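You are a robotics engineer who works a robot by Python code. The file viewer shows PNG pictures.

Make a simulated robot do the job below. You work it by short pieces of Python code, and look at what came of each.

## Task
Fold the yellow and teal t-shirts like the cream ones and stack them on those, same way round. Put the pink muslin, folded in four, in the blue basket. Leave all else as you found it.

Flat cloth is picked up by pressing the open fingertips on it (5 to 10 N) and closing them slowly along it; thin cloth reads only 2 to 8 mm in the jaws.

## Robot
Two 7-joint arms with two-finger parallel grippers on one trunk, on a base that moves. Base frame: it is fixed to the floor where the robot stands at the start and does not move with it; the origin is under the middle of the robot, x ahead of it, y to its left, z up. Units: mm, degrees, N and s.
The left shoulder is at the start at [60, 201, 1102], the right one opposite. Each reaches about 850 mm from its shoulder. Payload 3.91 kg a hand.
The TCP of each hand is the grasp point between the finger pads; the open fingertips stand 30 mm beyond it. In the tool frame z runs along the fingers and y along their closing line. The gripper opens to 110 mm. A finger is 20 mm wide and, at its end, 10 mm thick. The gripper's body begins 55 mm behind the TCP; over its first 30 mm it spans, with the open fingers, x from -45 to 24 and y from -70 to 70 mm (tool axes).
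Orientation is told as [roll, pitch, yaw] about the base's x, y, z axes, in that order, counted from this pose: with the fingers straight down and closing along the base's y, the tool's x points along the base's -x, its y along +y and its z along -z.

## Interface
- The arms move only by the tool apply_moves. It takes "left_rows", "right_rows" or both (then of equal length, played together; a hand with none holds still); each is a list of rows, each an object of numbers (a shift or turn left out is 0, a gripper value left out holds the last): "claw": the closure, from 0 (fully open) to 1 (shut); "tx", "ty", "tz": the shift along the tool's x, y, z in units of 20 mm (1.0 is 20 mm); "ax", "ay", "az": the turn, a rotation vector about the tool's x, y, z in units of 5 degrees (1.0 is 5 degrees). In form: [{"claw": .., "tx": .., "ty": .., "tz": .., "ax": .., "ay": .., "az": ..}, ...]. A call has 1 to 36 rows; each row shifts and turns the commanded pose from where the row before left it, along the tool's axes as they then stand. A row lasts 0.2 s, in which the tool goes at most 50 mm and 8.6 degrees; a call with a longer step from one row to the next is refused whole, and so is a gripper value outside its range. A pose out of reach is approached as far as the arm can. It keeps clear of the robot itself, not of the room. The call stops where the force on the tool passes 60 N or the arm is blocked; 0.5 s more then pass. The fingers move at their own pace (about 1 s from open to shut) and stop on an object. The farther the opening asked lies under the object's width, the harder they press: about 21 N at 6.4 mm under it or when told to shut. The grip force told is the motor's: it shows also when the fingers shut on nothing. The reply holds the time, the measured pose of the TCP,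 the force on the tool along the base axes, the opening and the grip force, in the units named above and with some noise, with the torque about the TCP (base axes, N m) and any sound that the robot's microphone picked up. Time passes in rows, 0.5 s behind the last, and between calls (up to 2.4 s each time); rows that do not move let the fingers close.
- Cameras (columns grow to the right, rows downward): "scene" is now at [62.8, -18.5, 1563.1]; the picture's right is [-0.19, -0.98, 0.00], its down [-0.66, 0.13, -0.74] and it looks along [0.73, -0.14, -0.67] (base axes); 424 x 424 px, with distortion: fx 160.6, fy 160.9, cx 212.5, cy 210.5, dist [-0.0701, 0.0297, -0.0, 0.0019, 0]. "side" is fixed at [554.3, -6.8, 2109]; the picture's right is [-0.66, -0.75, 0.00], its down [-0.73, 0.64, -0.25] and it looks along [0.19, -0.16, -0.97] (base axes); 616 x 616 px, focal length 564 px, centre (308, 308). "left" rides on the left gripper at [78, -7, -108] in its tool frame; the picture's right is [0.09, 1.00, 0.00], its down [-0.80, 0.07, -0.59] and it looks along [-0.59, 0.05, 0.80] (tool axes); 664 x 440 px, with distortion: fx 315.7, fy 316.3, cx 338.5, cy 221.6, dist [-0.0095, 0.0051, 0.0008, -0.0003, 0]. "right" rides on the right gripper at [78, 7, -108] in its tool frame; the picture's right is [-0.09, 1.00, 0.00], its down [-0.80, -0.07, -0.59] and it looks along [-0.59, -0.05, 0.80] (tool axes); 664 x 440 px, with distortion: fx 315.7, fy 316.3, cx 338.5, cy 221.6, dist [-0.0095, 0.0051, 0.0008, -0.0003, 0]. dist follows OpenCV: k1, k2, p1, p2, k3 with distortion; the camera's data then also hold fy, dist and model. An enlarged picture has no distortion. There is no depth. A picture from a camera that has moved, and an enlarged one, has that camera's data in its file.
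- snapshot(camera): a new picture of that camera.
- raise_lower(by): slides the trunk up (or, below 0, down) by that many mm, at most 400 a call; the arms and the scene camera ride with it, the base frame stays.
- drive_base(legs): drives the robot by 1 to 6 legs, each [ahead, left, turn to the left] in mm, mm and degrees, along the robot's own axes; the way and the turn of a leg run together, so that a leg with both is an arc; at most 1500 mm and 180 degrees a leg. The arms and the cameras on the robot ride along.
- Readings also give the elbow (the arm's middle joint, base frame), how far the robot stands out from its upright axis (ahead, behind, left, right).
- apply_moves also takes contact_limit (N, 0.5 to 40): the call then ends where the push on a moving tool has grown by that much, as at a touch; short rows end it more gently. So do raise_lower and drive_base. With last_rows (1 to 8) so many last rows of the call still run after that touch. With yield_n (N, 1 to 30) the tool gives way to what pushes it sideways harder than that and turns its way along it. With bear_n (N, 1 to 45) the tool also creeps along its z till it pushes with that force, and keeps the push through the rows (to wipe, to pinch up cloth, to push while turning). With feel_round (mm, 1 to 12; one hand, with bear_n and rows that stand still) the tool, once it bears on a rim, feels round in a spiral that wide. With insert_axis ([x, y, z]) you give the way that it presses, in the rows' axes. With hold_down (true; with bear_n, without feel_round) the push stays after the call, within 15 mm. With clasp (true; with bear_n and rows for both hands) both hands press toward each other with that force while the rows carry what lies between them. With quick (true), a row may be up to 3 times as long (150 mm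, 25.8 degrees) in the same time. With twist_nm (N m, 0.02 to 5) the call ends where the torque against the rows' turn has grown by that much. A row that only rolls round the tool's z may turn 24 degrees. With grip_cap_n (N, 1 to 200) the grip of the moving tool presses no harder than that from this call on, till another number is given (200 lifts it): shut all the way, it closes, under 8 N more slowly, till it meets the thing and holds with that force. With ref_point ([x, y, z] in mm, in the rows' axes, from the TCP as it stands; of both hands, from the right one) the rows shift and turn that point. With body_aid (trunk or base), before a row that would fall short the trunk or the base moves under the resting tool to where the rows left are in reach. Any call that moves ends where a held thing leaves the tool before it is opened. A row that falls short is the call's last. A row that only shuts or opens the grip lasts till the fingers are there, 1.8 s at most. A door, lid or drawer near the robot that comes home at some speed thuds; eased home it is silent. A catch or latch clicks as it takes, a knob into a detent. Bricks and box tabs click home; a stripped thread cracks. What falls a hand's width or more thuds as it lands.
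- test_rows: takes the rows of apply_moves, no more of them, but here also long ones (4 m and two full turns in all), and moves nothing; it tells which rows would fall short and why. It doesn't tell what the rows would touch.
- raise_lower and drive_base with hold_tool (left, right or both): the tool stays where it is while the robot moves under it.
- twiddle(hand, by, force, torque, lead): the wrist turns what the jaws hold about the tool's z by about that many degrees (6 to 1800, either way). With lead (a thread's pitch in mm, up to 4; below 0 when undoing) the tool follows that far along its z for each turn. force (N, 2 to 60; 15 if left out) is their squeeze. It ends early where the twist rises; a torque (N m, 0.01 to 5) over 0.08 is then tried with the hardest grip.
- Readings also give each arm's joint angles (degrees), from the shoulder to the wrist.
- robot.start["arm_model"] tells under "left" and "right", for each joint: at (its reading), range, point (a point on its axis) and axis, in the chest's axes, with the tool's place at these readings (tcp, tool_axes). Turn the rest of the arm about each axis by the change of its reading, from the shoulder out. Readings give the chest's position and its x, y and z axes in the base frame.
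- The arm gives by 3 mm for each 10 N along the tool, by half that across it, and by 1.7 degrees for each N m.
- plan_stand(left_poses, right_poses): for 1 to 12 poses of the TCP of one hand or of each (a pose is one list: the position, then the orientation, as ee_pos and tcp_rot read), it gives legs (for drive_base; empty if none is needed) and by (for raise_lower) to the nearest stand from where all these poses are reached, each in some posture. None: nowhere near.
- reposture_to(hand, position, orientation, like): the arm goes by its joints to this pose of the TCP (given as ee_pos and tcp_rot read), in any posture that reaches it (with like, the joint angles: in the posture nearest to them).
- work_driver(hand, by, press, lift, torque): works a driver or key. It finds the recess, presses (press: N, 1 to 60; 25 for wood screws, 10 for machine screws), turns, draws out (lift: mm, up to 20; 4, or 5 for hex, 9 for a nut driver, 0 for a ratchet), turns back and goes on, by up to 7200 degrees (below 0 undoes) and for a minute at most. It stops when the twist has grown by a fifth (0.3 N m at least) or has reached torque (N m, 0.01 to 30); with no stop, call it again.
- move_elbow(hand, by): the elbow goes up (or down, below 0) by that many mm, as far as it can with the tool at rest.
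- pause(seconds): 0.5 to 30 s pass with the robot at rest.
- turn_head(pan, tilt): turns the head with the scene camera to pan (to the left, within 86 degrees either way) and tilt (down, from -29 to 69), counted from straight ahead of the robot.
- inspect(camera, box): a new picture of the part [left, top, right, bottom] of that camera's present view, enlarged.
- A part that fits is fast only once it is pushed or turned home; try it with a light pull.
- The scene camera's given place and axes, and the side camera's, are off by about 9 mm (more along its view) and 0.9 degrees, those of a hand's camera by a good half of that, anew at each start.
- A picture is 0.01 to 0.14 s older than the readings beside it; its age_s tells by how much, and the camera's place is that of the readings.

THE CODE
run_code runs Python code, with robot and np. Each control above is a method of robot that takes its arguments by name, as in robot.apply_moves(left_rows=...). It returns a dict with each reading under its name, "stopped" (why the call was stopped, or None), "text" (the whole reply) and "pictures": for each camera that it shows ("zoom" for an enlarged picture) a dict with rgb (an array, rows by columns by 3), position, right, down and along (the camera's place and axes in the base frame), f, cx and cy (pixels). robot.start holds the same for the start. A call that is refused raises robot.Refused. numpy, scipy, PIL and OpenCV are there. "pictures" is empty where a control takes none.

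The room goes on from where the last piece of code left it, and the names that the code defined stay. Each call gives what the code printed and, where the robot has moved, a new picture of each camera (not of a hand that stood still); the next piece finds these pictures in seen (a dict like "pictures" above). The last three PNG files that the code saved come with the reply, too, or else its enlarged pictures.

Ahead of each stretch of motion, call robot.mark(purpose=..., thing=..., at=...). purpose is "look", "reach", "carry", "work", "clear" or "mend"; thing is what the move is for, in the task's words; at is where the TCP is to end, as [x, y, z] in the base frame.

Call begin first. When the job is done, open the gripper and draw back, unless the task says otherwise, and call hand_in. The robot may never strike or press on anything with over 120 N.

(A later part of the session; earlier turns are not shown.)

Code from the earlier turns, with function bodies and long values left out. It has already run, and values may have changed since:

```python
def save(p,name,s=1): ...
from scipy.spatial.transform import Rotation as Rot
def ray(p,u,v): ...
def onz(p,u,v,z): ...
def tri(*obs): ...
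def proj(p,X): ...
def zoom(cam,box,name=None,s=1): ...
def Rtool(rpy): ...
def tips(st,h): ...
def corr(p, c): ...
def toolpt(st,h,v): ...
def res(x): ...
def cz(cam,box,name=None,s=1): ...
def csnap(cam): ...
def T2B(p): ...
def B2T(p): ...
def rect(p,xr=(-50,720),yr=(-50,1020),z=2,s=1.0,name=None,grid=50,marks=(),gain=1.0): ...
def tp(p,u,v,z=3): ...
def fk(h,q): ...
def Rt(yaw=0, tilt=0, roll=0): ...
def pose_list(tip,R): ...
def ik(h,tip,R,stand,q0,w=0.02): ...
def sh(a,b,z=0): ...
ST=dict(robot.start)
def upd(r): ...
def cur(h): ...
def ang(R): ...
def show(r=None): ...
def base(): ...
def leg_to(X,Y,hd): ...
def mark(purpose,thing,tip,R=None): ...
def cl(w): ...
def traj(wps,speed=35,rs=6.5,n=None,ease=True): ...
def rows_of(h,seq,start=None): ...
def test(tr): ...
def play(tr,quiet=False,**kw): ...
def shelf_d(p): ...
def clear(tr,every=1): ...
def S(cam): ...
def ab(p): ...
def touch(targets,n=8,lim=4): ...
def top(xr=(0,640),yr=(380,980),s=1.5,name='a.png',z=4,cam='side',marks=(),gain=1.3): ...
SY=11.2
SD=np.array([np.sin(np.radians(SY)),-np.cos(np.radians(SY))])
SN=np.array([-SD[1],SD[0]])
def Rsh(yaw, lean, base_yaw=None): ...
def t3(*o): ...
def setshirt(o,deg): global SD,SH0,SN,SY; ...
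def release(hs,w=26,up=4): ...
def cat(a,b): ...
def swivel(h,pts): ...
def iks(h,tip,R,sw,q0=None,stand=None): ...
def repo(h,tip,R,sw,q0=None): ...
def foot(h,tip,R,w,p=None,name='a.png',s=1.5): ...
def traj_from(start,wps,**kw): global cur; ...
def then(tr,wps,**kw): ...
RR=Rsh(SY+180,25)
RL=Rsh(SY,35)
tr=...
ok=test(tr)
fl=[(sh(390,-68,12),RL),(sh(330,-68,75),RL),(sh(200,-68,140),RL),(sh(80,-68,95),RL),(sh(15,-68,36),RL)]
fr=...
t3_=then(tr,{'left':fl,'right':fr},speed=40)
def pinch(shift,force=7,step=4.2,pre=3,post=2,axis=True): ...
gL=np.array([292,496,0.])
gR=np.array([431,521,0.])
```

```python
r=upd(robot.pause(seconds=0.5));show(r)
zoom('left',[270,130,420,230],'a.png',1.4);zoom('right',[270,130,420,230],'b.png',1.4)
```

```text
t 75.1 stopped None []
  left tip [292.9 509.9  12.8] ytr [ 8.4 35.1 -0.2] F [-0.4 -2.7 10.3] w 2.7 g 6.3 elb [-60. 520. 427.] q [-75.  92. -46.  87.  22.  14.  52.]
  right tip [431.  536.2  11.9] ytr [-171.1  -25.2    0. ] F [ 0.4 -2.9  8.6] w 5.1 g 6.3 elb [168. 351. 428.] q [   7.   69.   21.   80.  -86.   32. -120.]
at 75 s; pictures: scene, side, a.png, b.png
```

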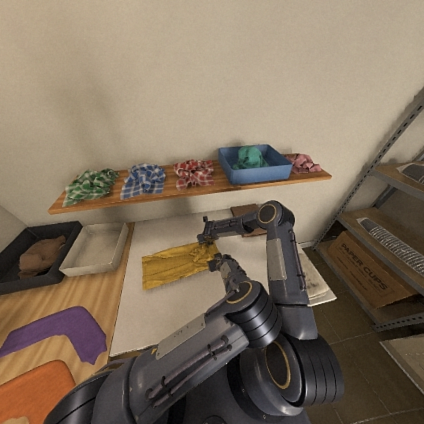

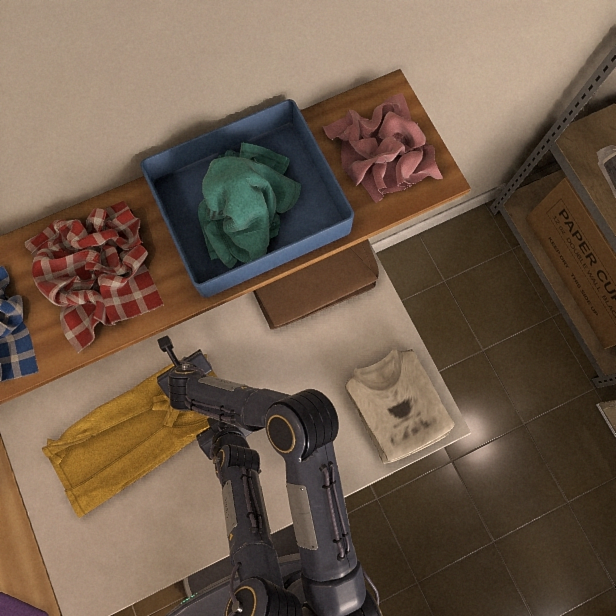

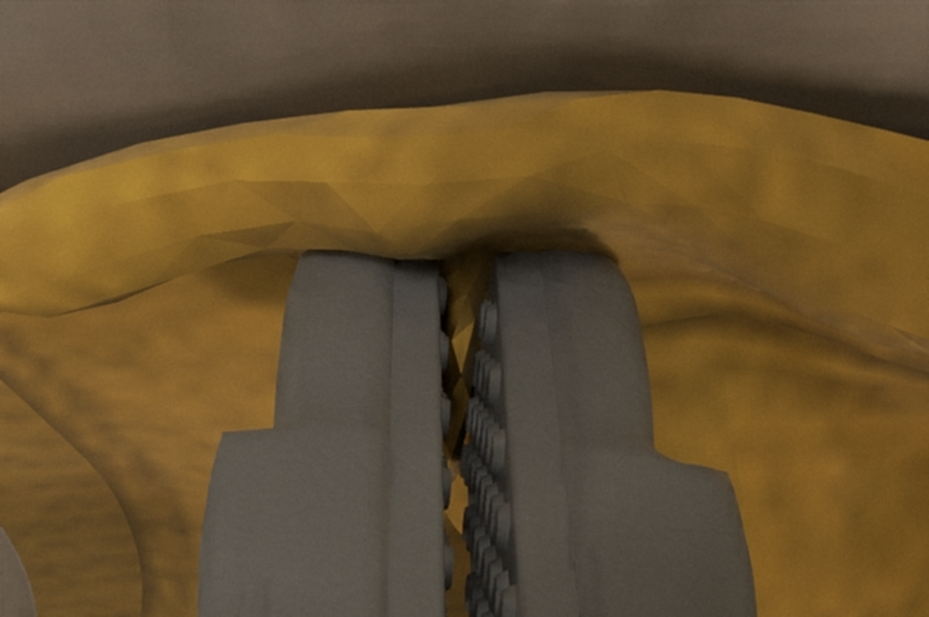

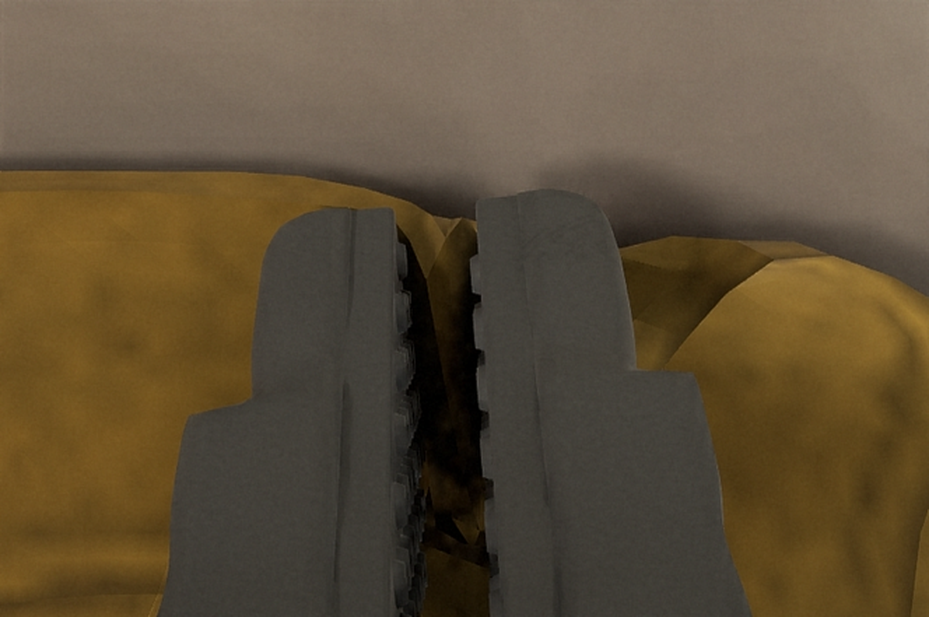

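```python
pl,Rl=cur('left');pr,Rr2=cur('right');print(ab(pl),ab(pr))
tr={'left':[(pl,Rl,0),(pl+[0,0,3],Rl,0),(pl+[0,3,12],Rl,0),(pl+[-1,9,26],Rl,0),(pl+[-3,18,40],Rl,0)],'right':[(pr,Rr2,0),(pr+[0,0,3],Rr2,0),(pr+[0,3,12],Rr2,0),(pr+[-1,9,26],Rr2,0),(pr+[-3,18,40],Rr2,0)]}
r=play(tr)
```

```text
[372.6 -68.3] [367.4  72.3]
t 76.6 stopped None []
  left tip [289.5 530.1  48.8] ytr [ 8.3 34.7  0.2] F [ 0.3 -0.1 -0.2] w 2.3 g 6.1 elb [-63. 534. 465.] q [-76.  85. -46.  93.  20.  14.  49.]
  right tip [427.6 555.3  48.8] ytr [-171.1  -25.    -0.1] F [ 0.4 -0.2 -0.4] w 4.7 g 5.1 elb [160. 356. 451.] q [   5.   65.   23.   82.  -82.   36. -122.]
at 77 s; pictures: scene, right, left, side
```

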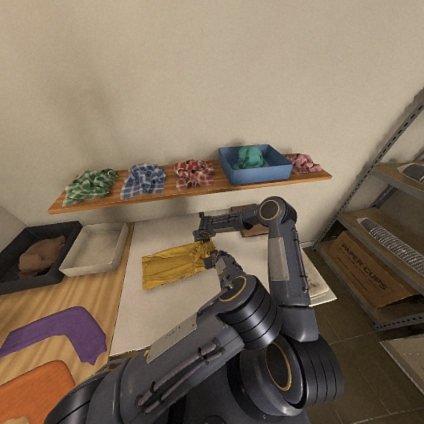

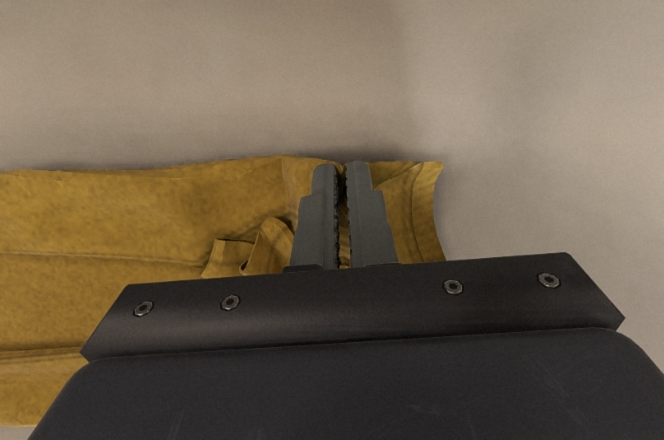

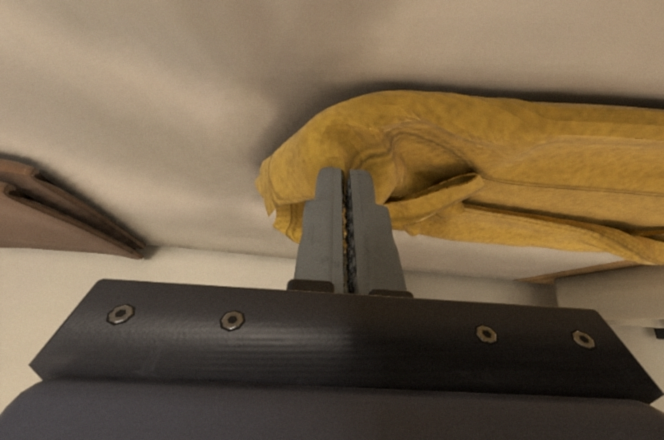

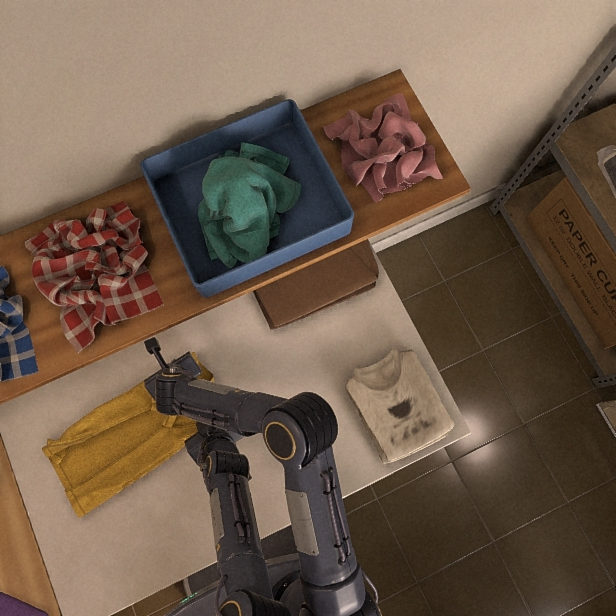

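```python
fl=[(sh(290,-73,100),RL),(sh(190,-75,150),RL)]
fr=[(sh(287,75,98),Rsh(SY+180,29)),(sh(190,76,148),Rsh(SY+180,33))]
tr=traj({'left':fl,'right':fr},speed=30);ok=test(tr);clear(tr)
if ok:
    mark('work','yellow t-shirt',sh(15,74,36),RR);r=play(tr)
    zoom('scene',[120,190,260,330],'a.png',2);zoom('side',[30,330,260,560],'b.png',1.4)
```

```text
9 rows: every row is in reach
left wrist-shelf 282 forearm-shelf 282 ik err 0.0 q end [-71.  56. -51. 121.   9.   2.  35.] elbow [-58. 646. 594.] wrist [125. 669. 342.]
right wrist-shelf 122 forearm-shelf 122 ik err 0.0 q end [ -15.   65.   26.   78.  -84.   46. -107.] elbow [144. 454. 491.] wrist [281. 693. 345.]
wrist-wrist 158 elbows 283
t 79.9 stopped None []
  left tip [256.7 689.  149.3] ytr [ 8.9 35.2  0. ] F [ 0.   0.  -0.4] w 2.3 g 5.4 elb [-61. 643. 595.] q [-72.  56. -52. 122.  10.   1.  35.]
  right tip [407.9 712.6 147.2] ytr [-171.6  -33.1   -0.2] F [ 0.5 -0.4 -0.3] w 4.7 g 5.7 elb [145. 455. 496.] q [ -16.   64.   25.   79.  -84.   46. -105.]
at 81 s; pictures: scene, right, left, side, a.png, b.png
```

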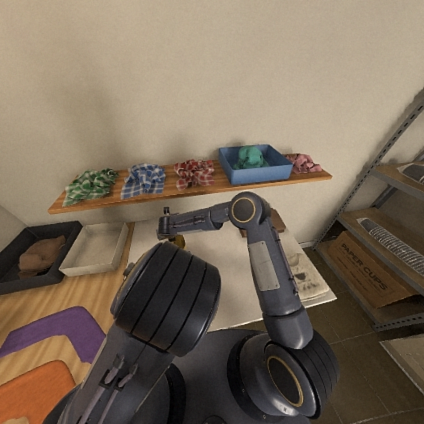

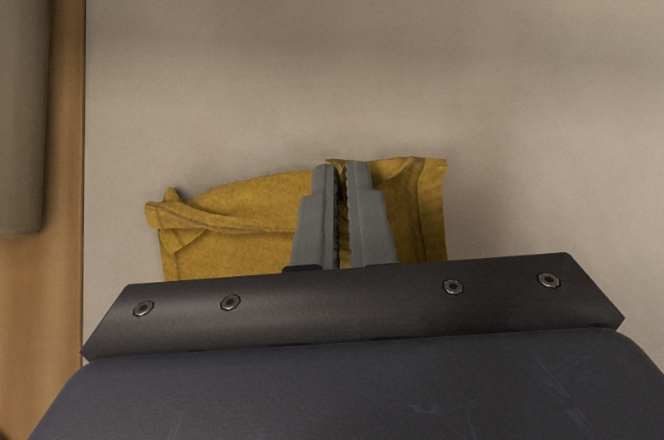

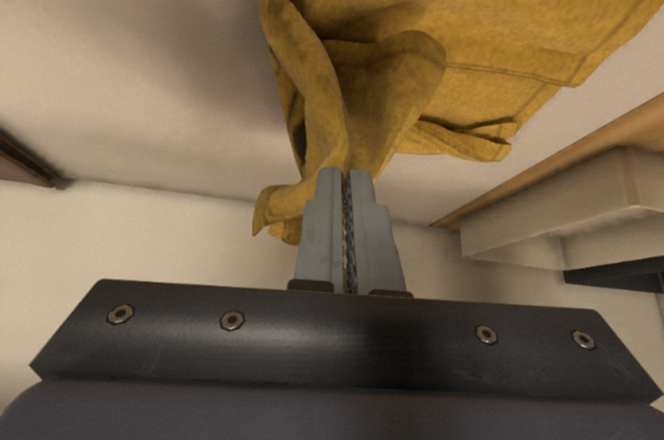

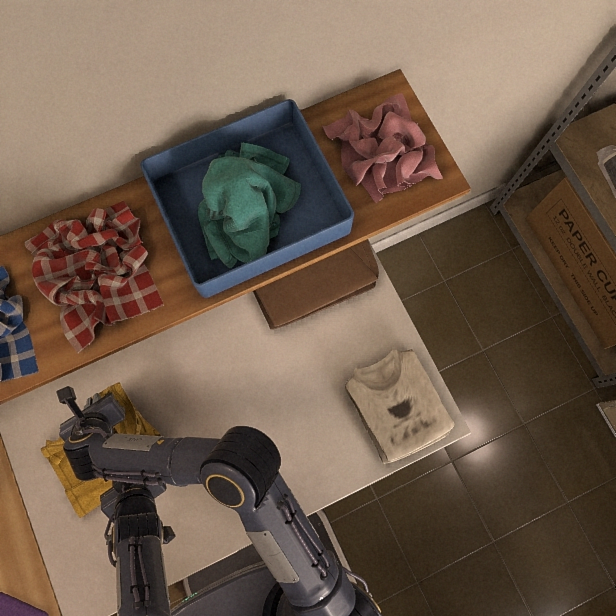

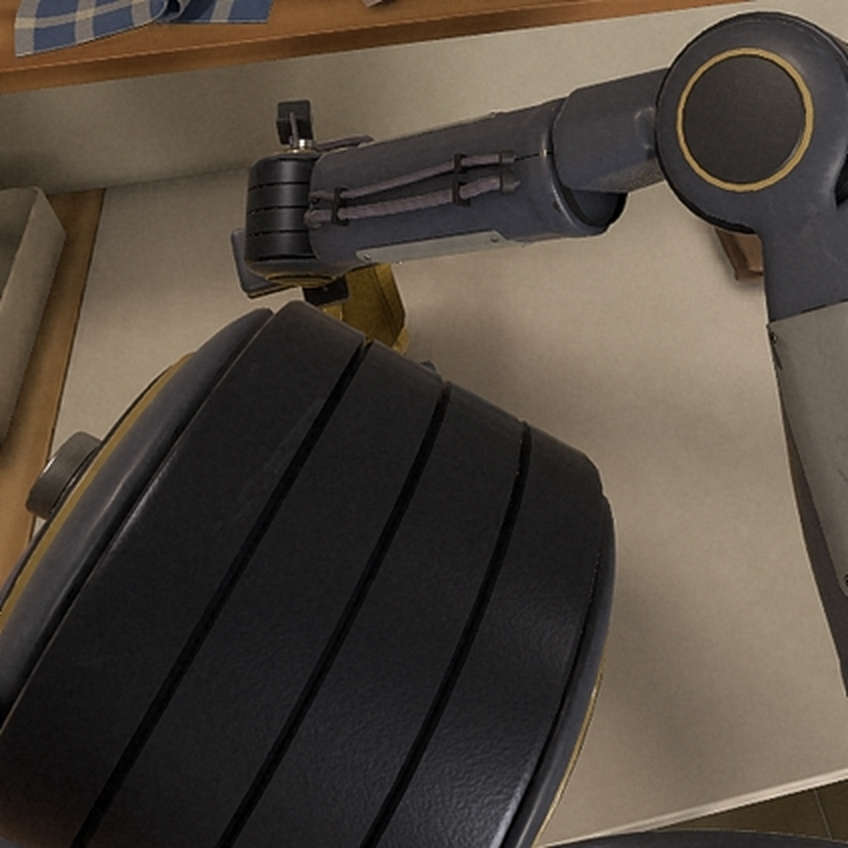

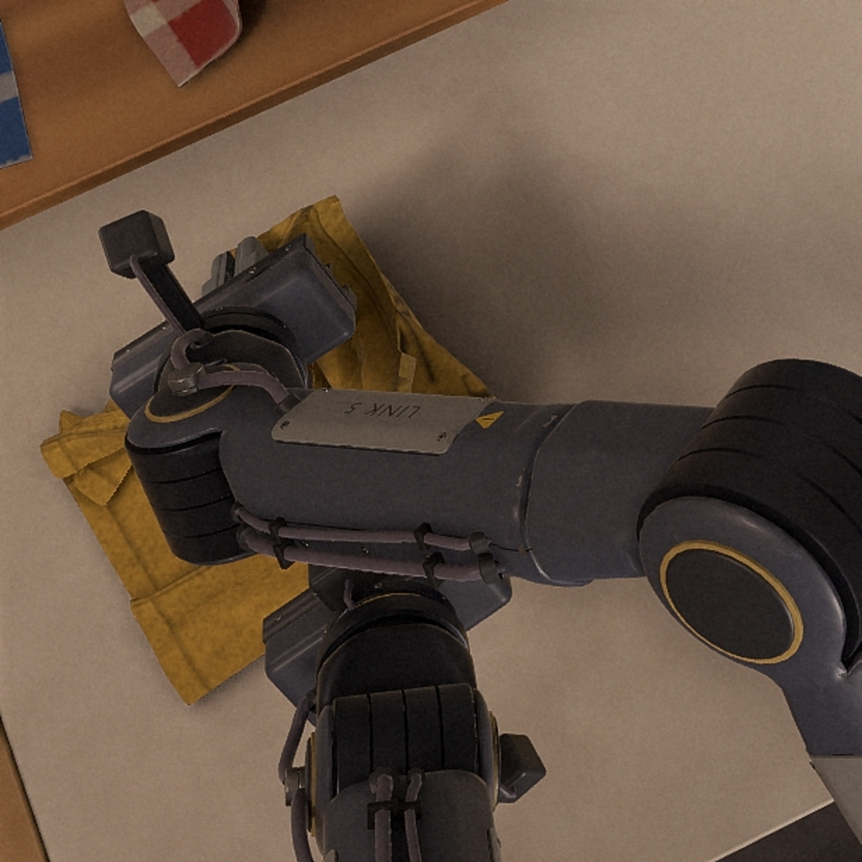

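```python
def leanb(R,deg):
    # lean about the shirt's b axis: deg>0 = fingers point toward +a
    ax=np.r_[SN,0];return Rot.from_rotvec(-ax*np.radians(deg)).as_matrix()@R
print(leanb(Rt(0),10)[:,2]@np.r_[SD,0])
fl=[(sh(110,-77,108),leanb(Rsh(SY,34),6)),(sh(38,-77,36),leanb(Rsh(SY,33),12))]
fr=[(sh(110,78,106),leanb(Rsh(SY+180,31),5)),(sh(38,76,36),leanb(Rsh(SY+180,28),10))]
tr=traj({'left':fl,'right':fr},speed=26);ok=test(tr);clear(tr)
if ok:
    r=play(tr)
    pa=top(xr=(150,520),yr=(550,980),s=2,z=15);pb=top(xr=(150,520),yr=(550,980),s=2,z=15,cam='scene',name='b.png')
```

```text
0.1736481776669304
10 rows: every row is in reach
left wrist-shelf 296 forearm-shelf 296 ik err 0.0 q end [-18.  55. -35. 131. -22. -39.  33.] elbow [113. 819. 538.] wrist [101. 860. 229.]
right wrist-shelf 138 forearm-shelf 138 ik err 0.0 q end [ -36.   99.   27.   32.  -77.   62. -119.] elbow [120. 629. 347.] wrist [270. 881. 240.]
wrist-wrist 161 elbows 268
t 83.7 stopped None []
  left tip [233.5 840.3  34.9] ytr [ 16.7  31.9 -14.4] F [ 0.4 -0.2 -0.1] w 2.3 g 5.7 elb [117. 823. 538.] q [-17.  55. -34. 132. -21. -40.  31.]
  right tip [385.1 862.7  35.3] ytr [-165.6  -27.6   11.8] F [-0.6 -0.3  0.2] w 4.7 g 5.2 elb [125. 629. 354.] q [ -36.   98.   26.   35.  -78.   62. -117.]
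at 84 s; pictures: scene, right, left, side, a.png, b.png
```

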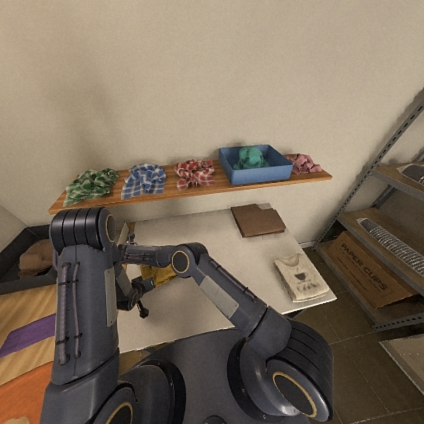

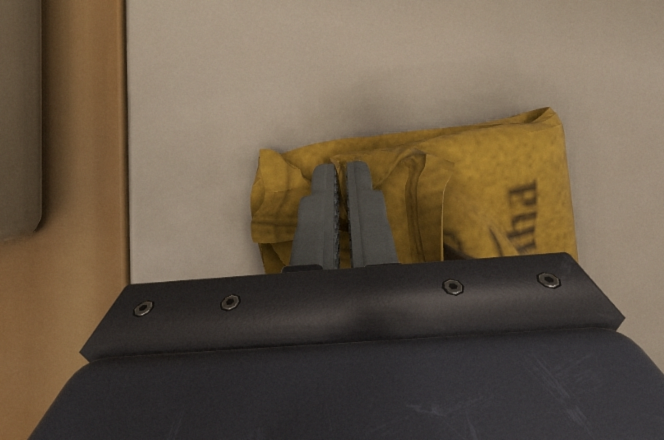

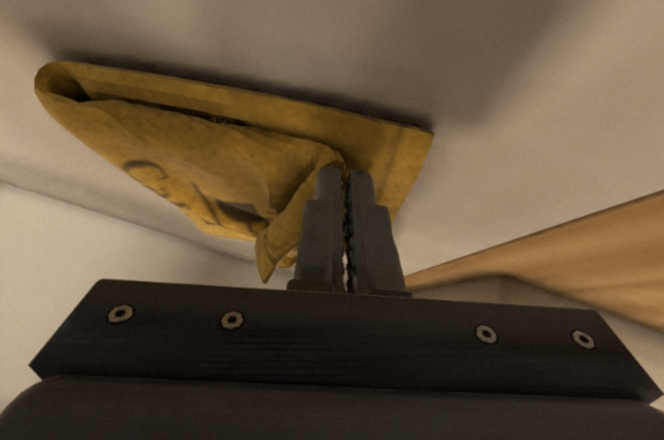

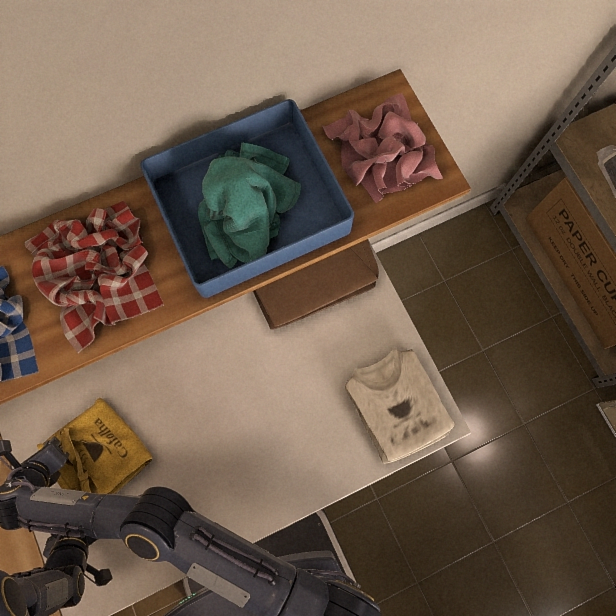

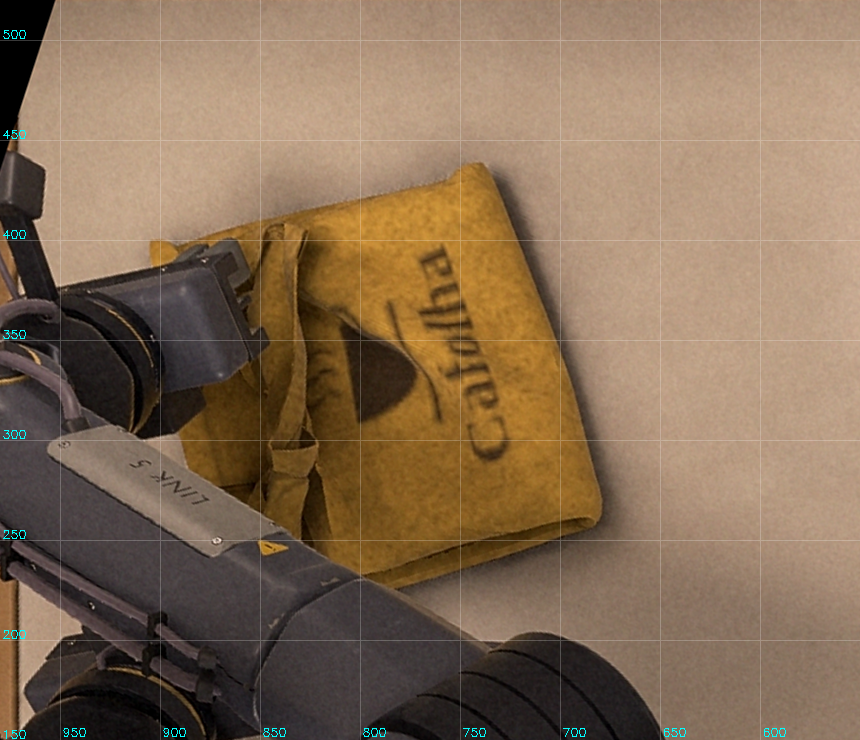

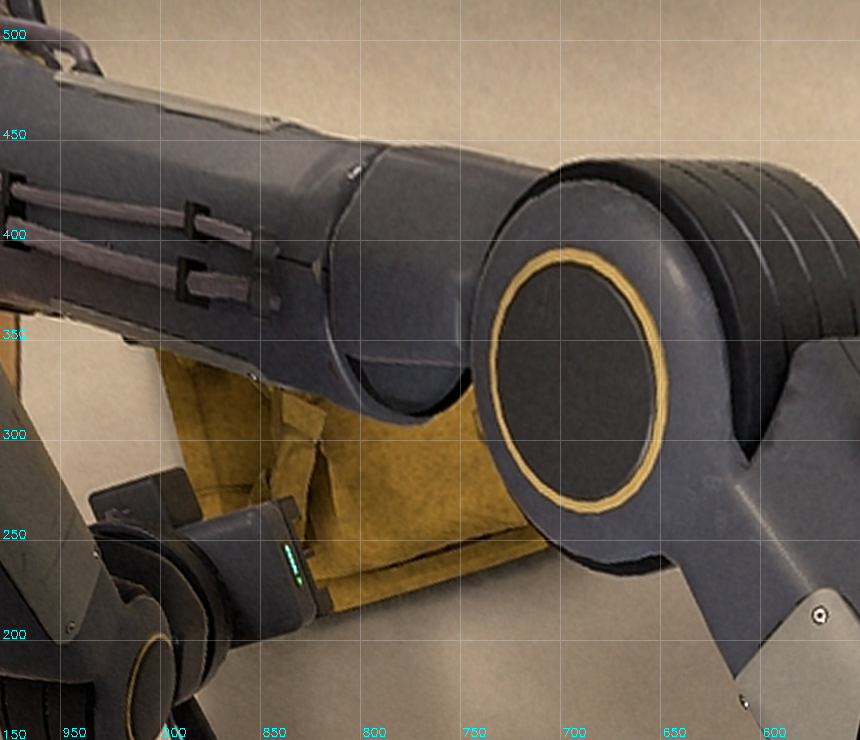

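```python
pl=S('left');pr=S('right')
print('near hem corner',tp(pl,434,131,8),'near nose low',tp(pl,48,62,8),'nose',tp(pl,35,78,18))
print('far hem',tp(pr,258,149,12),'far nose',tp(pr,556,112,20))
print('nose near tri',t3((pl,35,78),(S('side'),151,458)))
zoom('left',[20,40,460,300],'a.png',1.5);zoom('right',[230,80,600,290],'b.png',1.5);zoom('side',[40,390,160,510],'c.png',1.5)
```

```text
near hem corner [207. 869.] near nose low [267. 671.] nose [270. 668.]
far hem [399. 907.] far nose [434. 735.]
nose near tri (array([260.4, 679.4,  24. ]), array([200.1, -74.8]), [1.5, 1.5])
at 84 s; pictures: a.png, b.png, c.png
```

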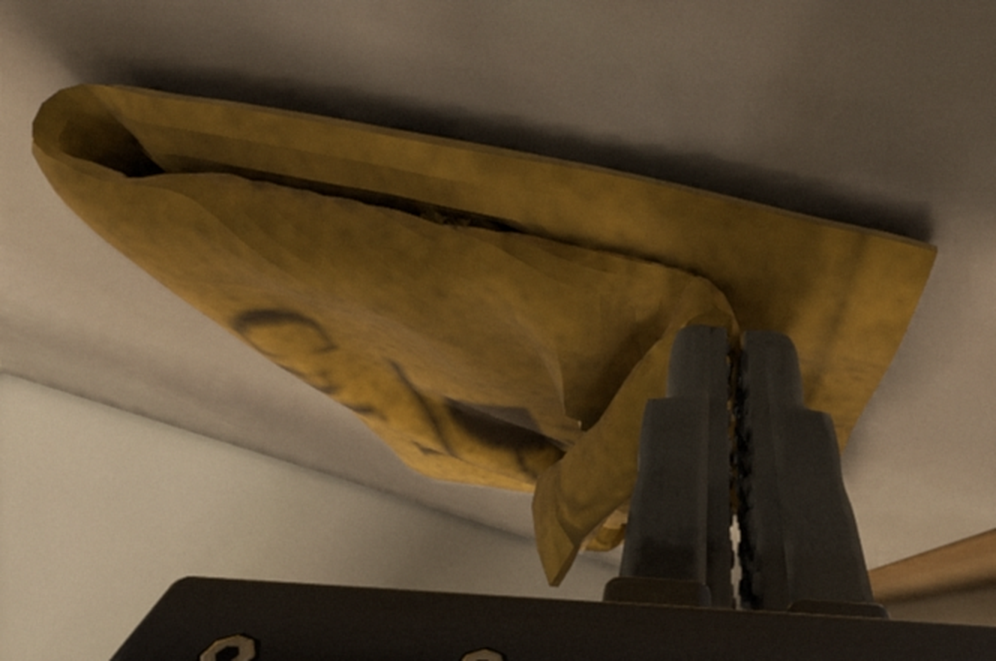

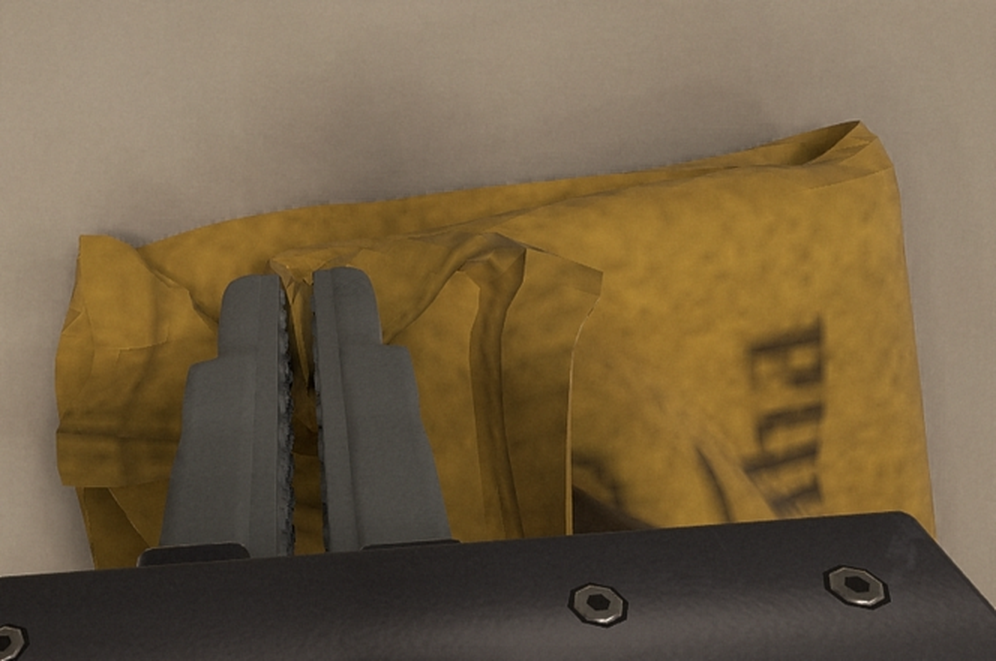

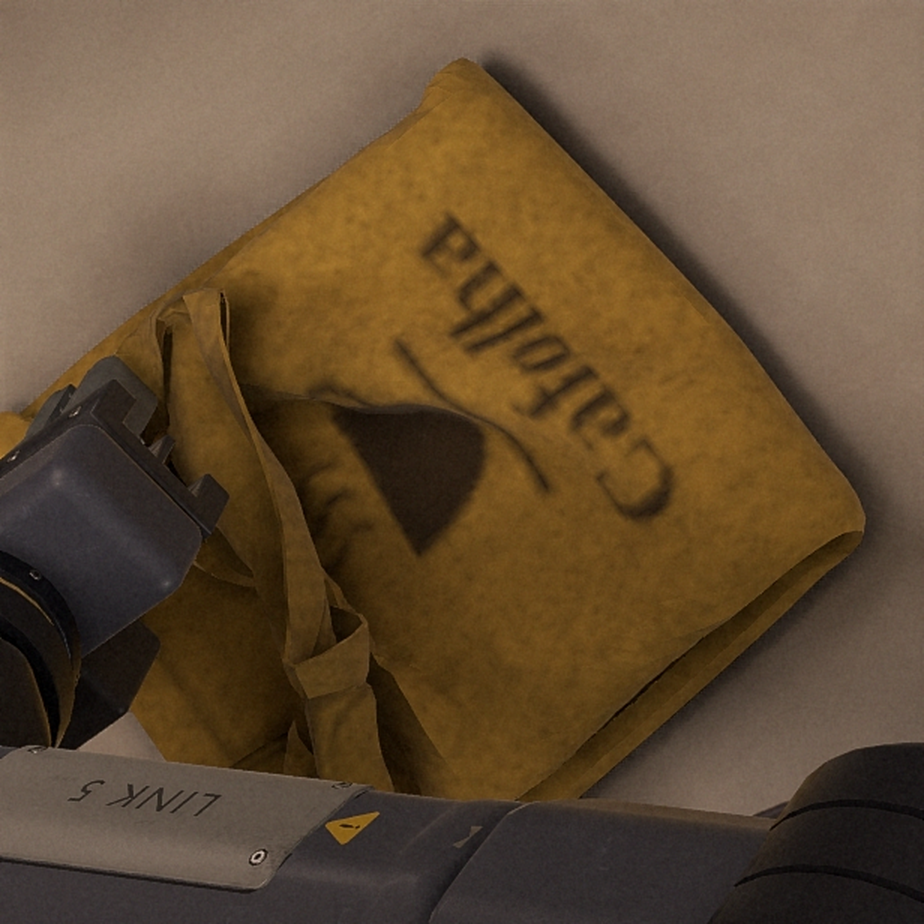

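```python
pl,Rl=cur('left');pr,Rr2=cur('right')
dv=np.array([-np.sin(np.radians(13)),np.cos(np.radians(13)),0])
fl=[(pl+dv*42+[0,0,0],leanb(Rsh(SY,30),36))]
fr=[(pr+dv*2+[2,0,-2],leanb(Rsh(SY+180,28),13))]
tr=traj({'left':fl,'right':fr},speed=12,rs=5);ok=test(tr);clear(tr)
if ok:
    mark('work','yellow t-shirt',*fl[0]);r=play(tr)
    pa=top(xr=(150,520),yr=(550,980),s=2,z=15)
```

```text
7 rows: every row is in reach
left wrist-shelf 344 forearm-shelf 309 ik err 0.0 q end [ 15.  50. -27. 123. -69. -48.  57.] elbow [ 98. 969. 511.] wrist [ 90. 982. 200.]
right wrist-shelf 191 forearm-shelf 191 ik err 0.0 q end [ -38.  102.   26.   25.  -77.   65. -123.] elbow [109. 645. 331.] wrist [271. 894. 235.]
wrist-wrist 170 elbows 282
t 85.8 stopped None []
  left tip [224.3 881.   35.1] ytr [ 27.3  24.2 -40. ] F [ 0.6 -0.6  0. ] w 2.3 g 5.0 elb [ 95. 979. 513.] q [ 17.  48. -24. 124. -68. -47.  54.]
  right tip [386.7 863.8  33.9] ytr [-164.8  -26.9   14.3] F [-0.  -0.2  0.5] w 4.7 g 5.0 elb [118. 639. 342.] q [ -38.  100.   26.   29.  -77.   65. -120.]
at 86 s; pictures: scene, left, side, a.png
```

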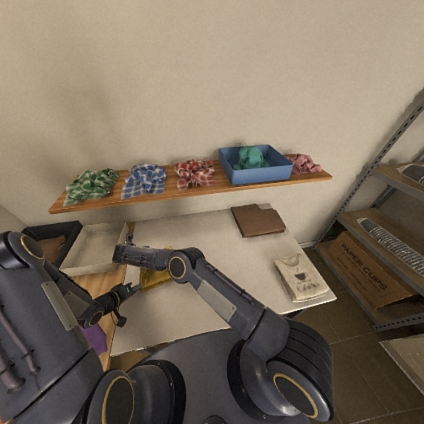

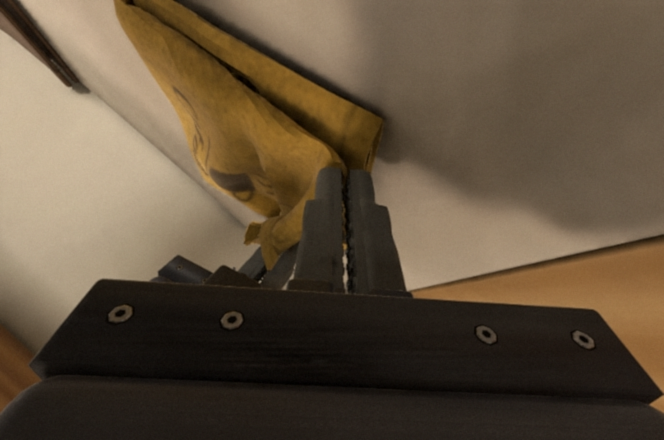

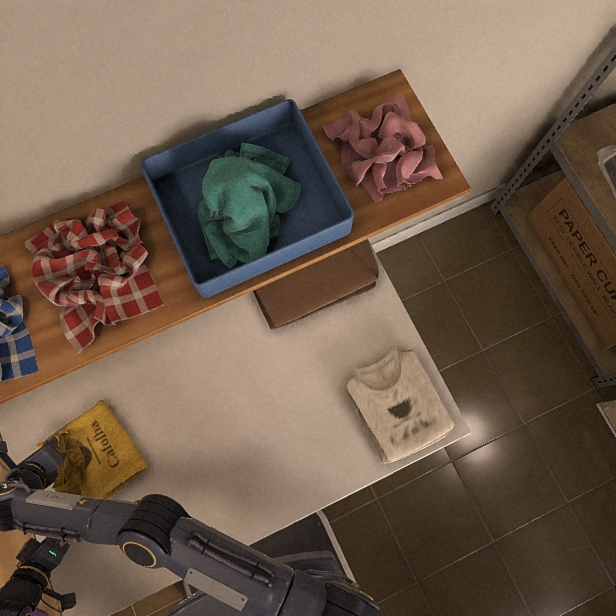

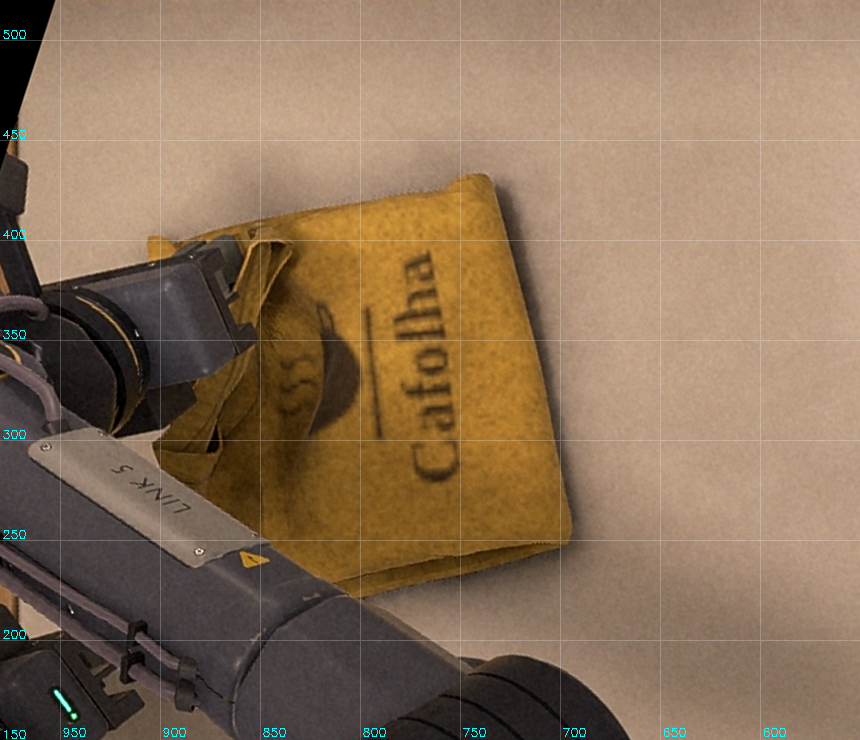

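```python
pl,Rl=cur('left');pr,Rr2=cur('right')
t1={'left':[(pl,Rl,8),(pl+[0,4,1],Rl,16),(pl+[0,8,4],Rl,16)],'right':[(pr,Rr2,10),(pr+[0,3,1],Rr2,18),(pr+[0,4,6],Rr2,18)]}
tr=then(t1,{'left':[(pl+[-16,34,40],leanb(Rsh(SY,30),30),16),(np.array([200,860,125.]),leanb(Rsh(SY,30),15),40),(np.array([215,690,110.]),Rsh(12,30),55)],
 'right':[(pr+[-2,4,50],leanb(Rsh(SY+180,30),8),18),(np.array([385,820,120.]),Rsh(SY+180,32),40),(np.array([405,660,100.]),Rsh(192,28),55)]},speed=34,rs=7)
ok=test(tr);clear(tr)
if ok:
    mark('clear','yellow t-shirt',[405,660,100]);r=play(tr)
    pa=top(xr=(150,520),yr=(550,980),s=2,z=15);pb=top(xr=(150,520),yr=(550,980),s=2,z=15,cam='scene',name='b.png')
```

```text
14 rows: every row is in reach
left wrist-shelf 322 forearm-shelf 322 ik err 0.0 q end [-69.  58. -46. 126.  -6.  -2.  56.] elbow [-48. 640. 587.] wrist [ 99. 672. 313.]
right wrist-shelf 132 forearm-shelf 132 ik err 0.0 q end [  -8.   65.   24.   81.  -82.   42. -114.] elbow [154. 423. 476.] wrist [296. 643. 308.]
wrist-wrist 199 elbows 317
t 90.3 stopped None []
  left tip [215.1 689.8 110.4] ytr [12.6 29.8 -2. ] F [ 0.2  0.4 -0.2] w 55.0 g 0.1 elb [-48. 643. 590.] q [-70.  58. -46. 127.   5.  -2.  45.]
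  right tip [404.4 660.2  99.9] ytr [-167.5  -28.4    1.9] F [ 0.5 -0.3 -0.3] w 55.0 g 0.0 elb [155. 423. 481.] q [  -9.   64.   24.   83.  -84.   42. -112.]
at 90 s; pictures: scene, right, left, side, a.png, b.png
```

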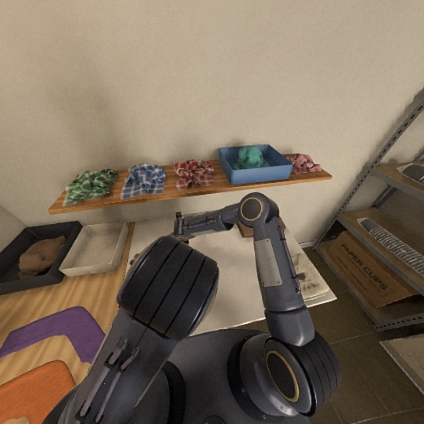

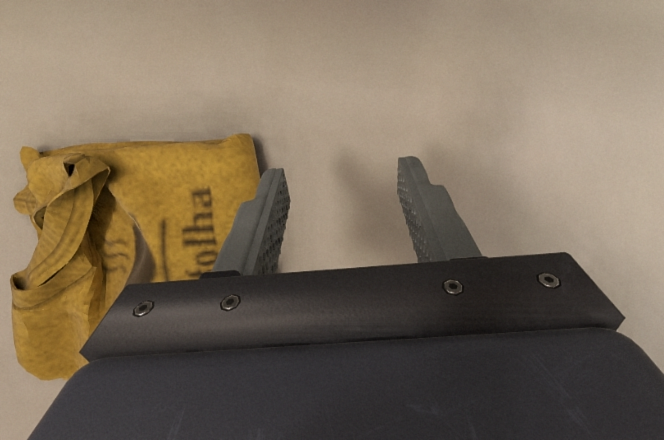

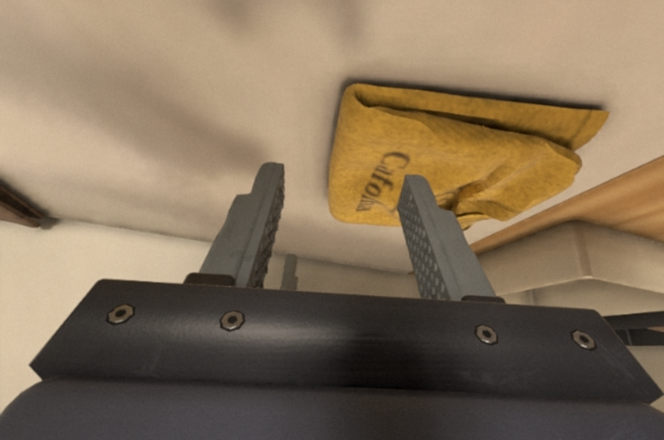

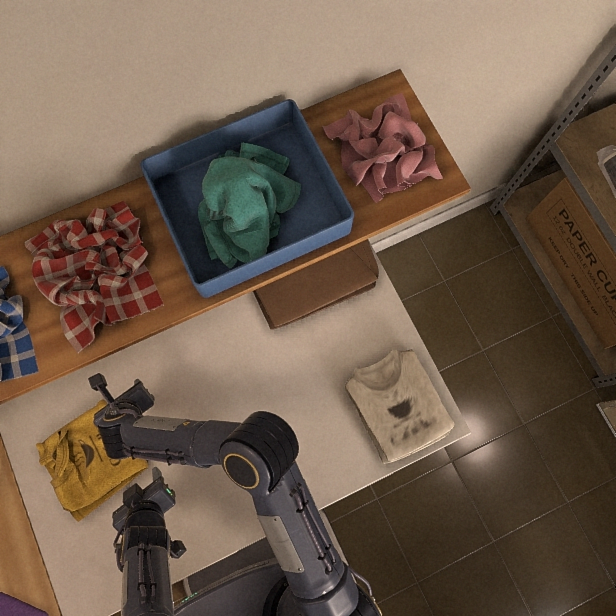

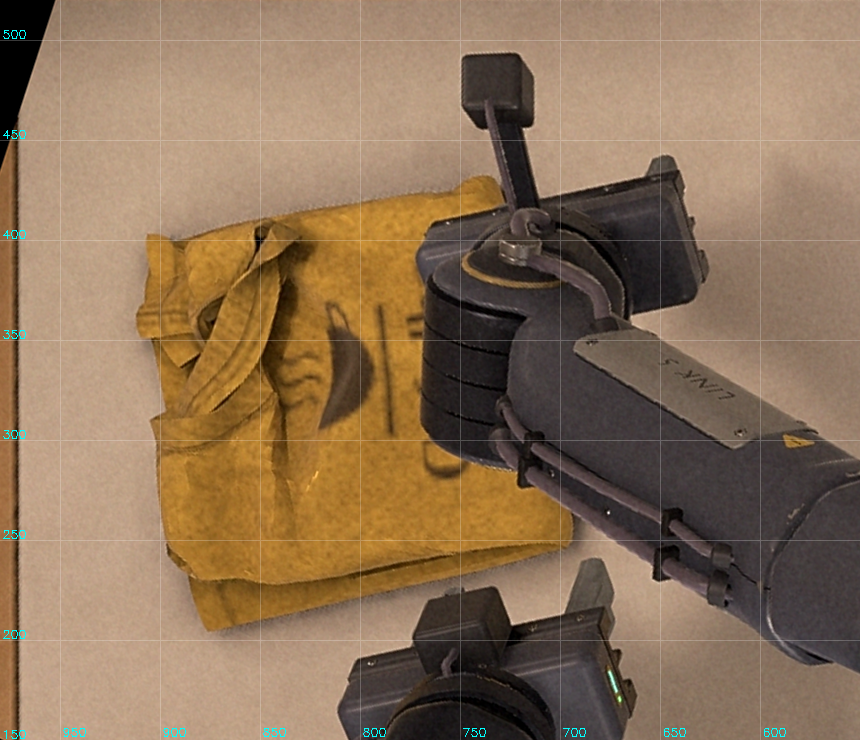

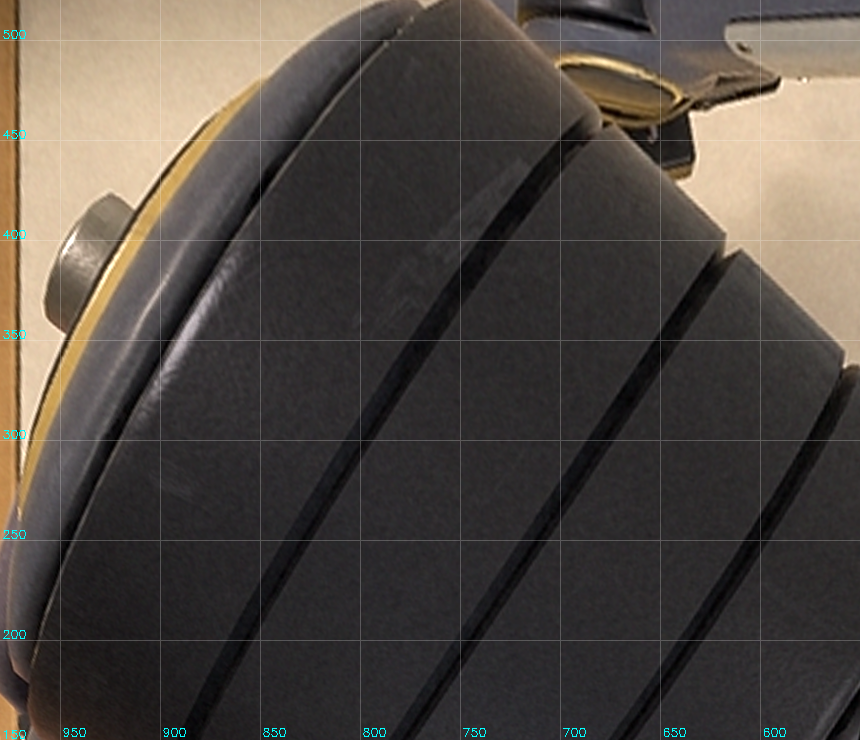

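```python
q1=cz('side',[25,400,155,530],'a.png',1.5);q2=cz('left',[310,60,640,260],'b.png',1.5);q3=cz('right',[0,120,290,390],'c.png',1.5)
```

```text
at 90 s; pictures: a.png, b.png, c.png
```

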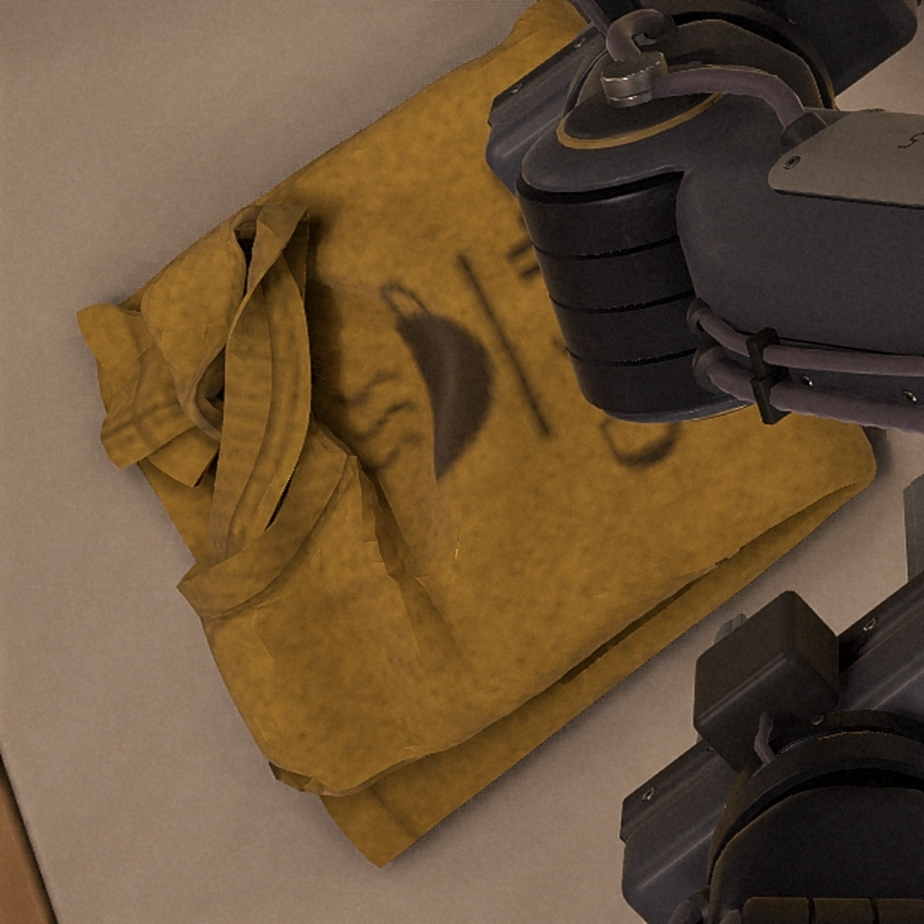

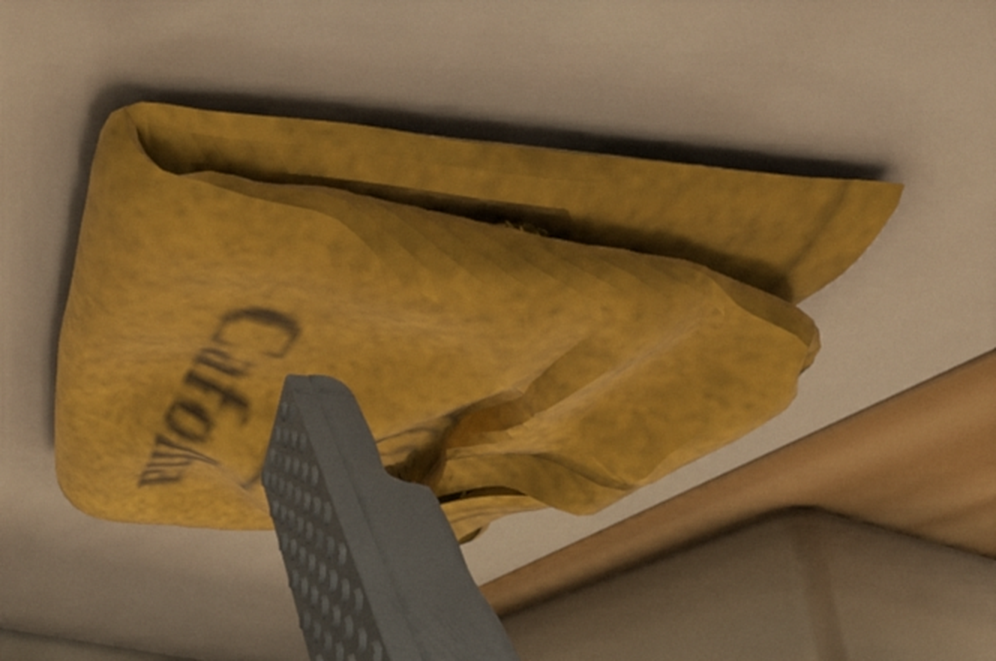

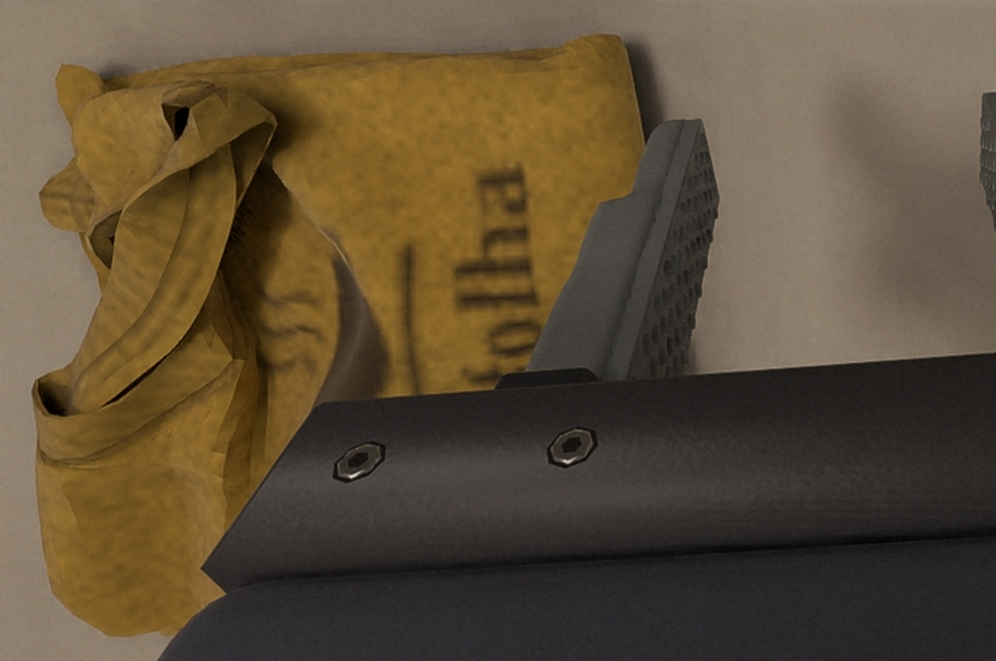

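```python
PY=12.6
gL=np.array([276.7,722.4,0]);RL=Rsh(PY,33,PY);gR=np.array([410.3,752,0.]);RR=Rsh(PY+180,25,PY)
tr=traj({'left':[(gL+[0,0,48],RL,56)],'right':[(gR+[0,-8,70],RR,56),][:0]+[(gR+[0,0,48],RR,56)]},speed=30)
ok=test(tr);clear(tr)
if ok:
    mark('reach','yellow t-shirt',gR+[0,0,12],RR);r=play(tr)
    pl=foot('left',gL+[0,0,16],RL,56,name='a.png');pr=foot('right',gR+[0,0,16],RR,56,name='b.png')
```

```text
6 rows: every row is in reach
left wrist-shelf 289 forearm-shelf 289 ik err 0.0 q end [-55.  70. -43. 117.   3. -11.  44.] elbow [ 31. 626. 525.] wrist [152. 694. 245.]
right wrist-shelf 135 forearm-shelf 135 ik err 0.0 q end [ -16.   81.   27.   62.  -78.   46. -119.] elbow [171. 496. 409.] wrist [313. 730. 261.]
wrist-wrist 166 elbows 223
t 92.0 stopped None []
  left tip [277.3 722.8  47.5] ytr [12.5 32.8  0. ] F [-0.1  0.2 -0.1] w 55.0 g 0.0 elb [ 33. 626. 527.] q [-55.  70. -43. 118.   4. -11.  44.]
  right tip [410.5 752.2  47.3] ytr [-167.6  -24.8   -0.2] F [ 0.1 -0.3 -0.5] w 55.0 g 0.1 elb [174. 495. 413.] q [ -16.   80.   26.   64.  -78.   46. -118.]
at 92 s; pictures: scene, right, left, side, a.png, b.png
```

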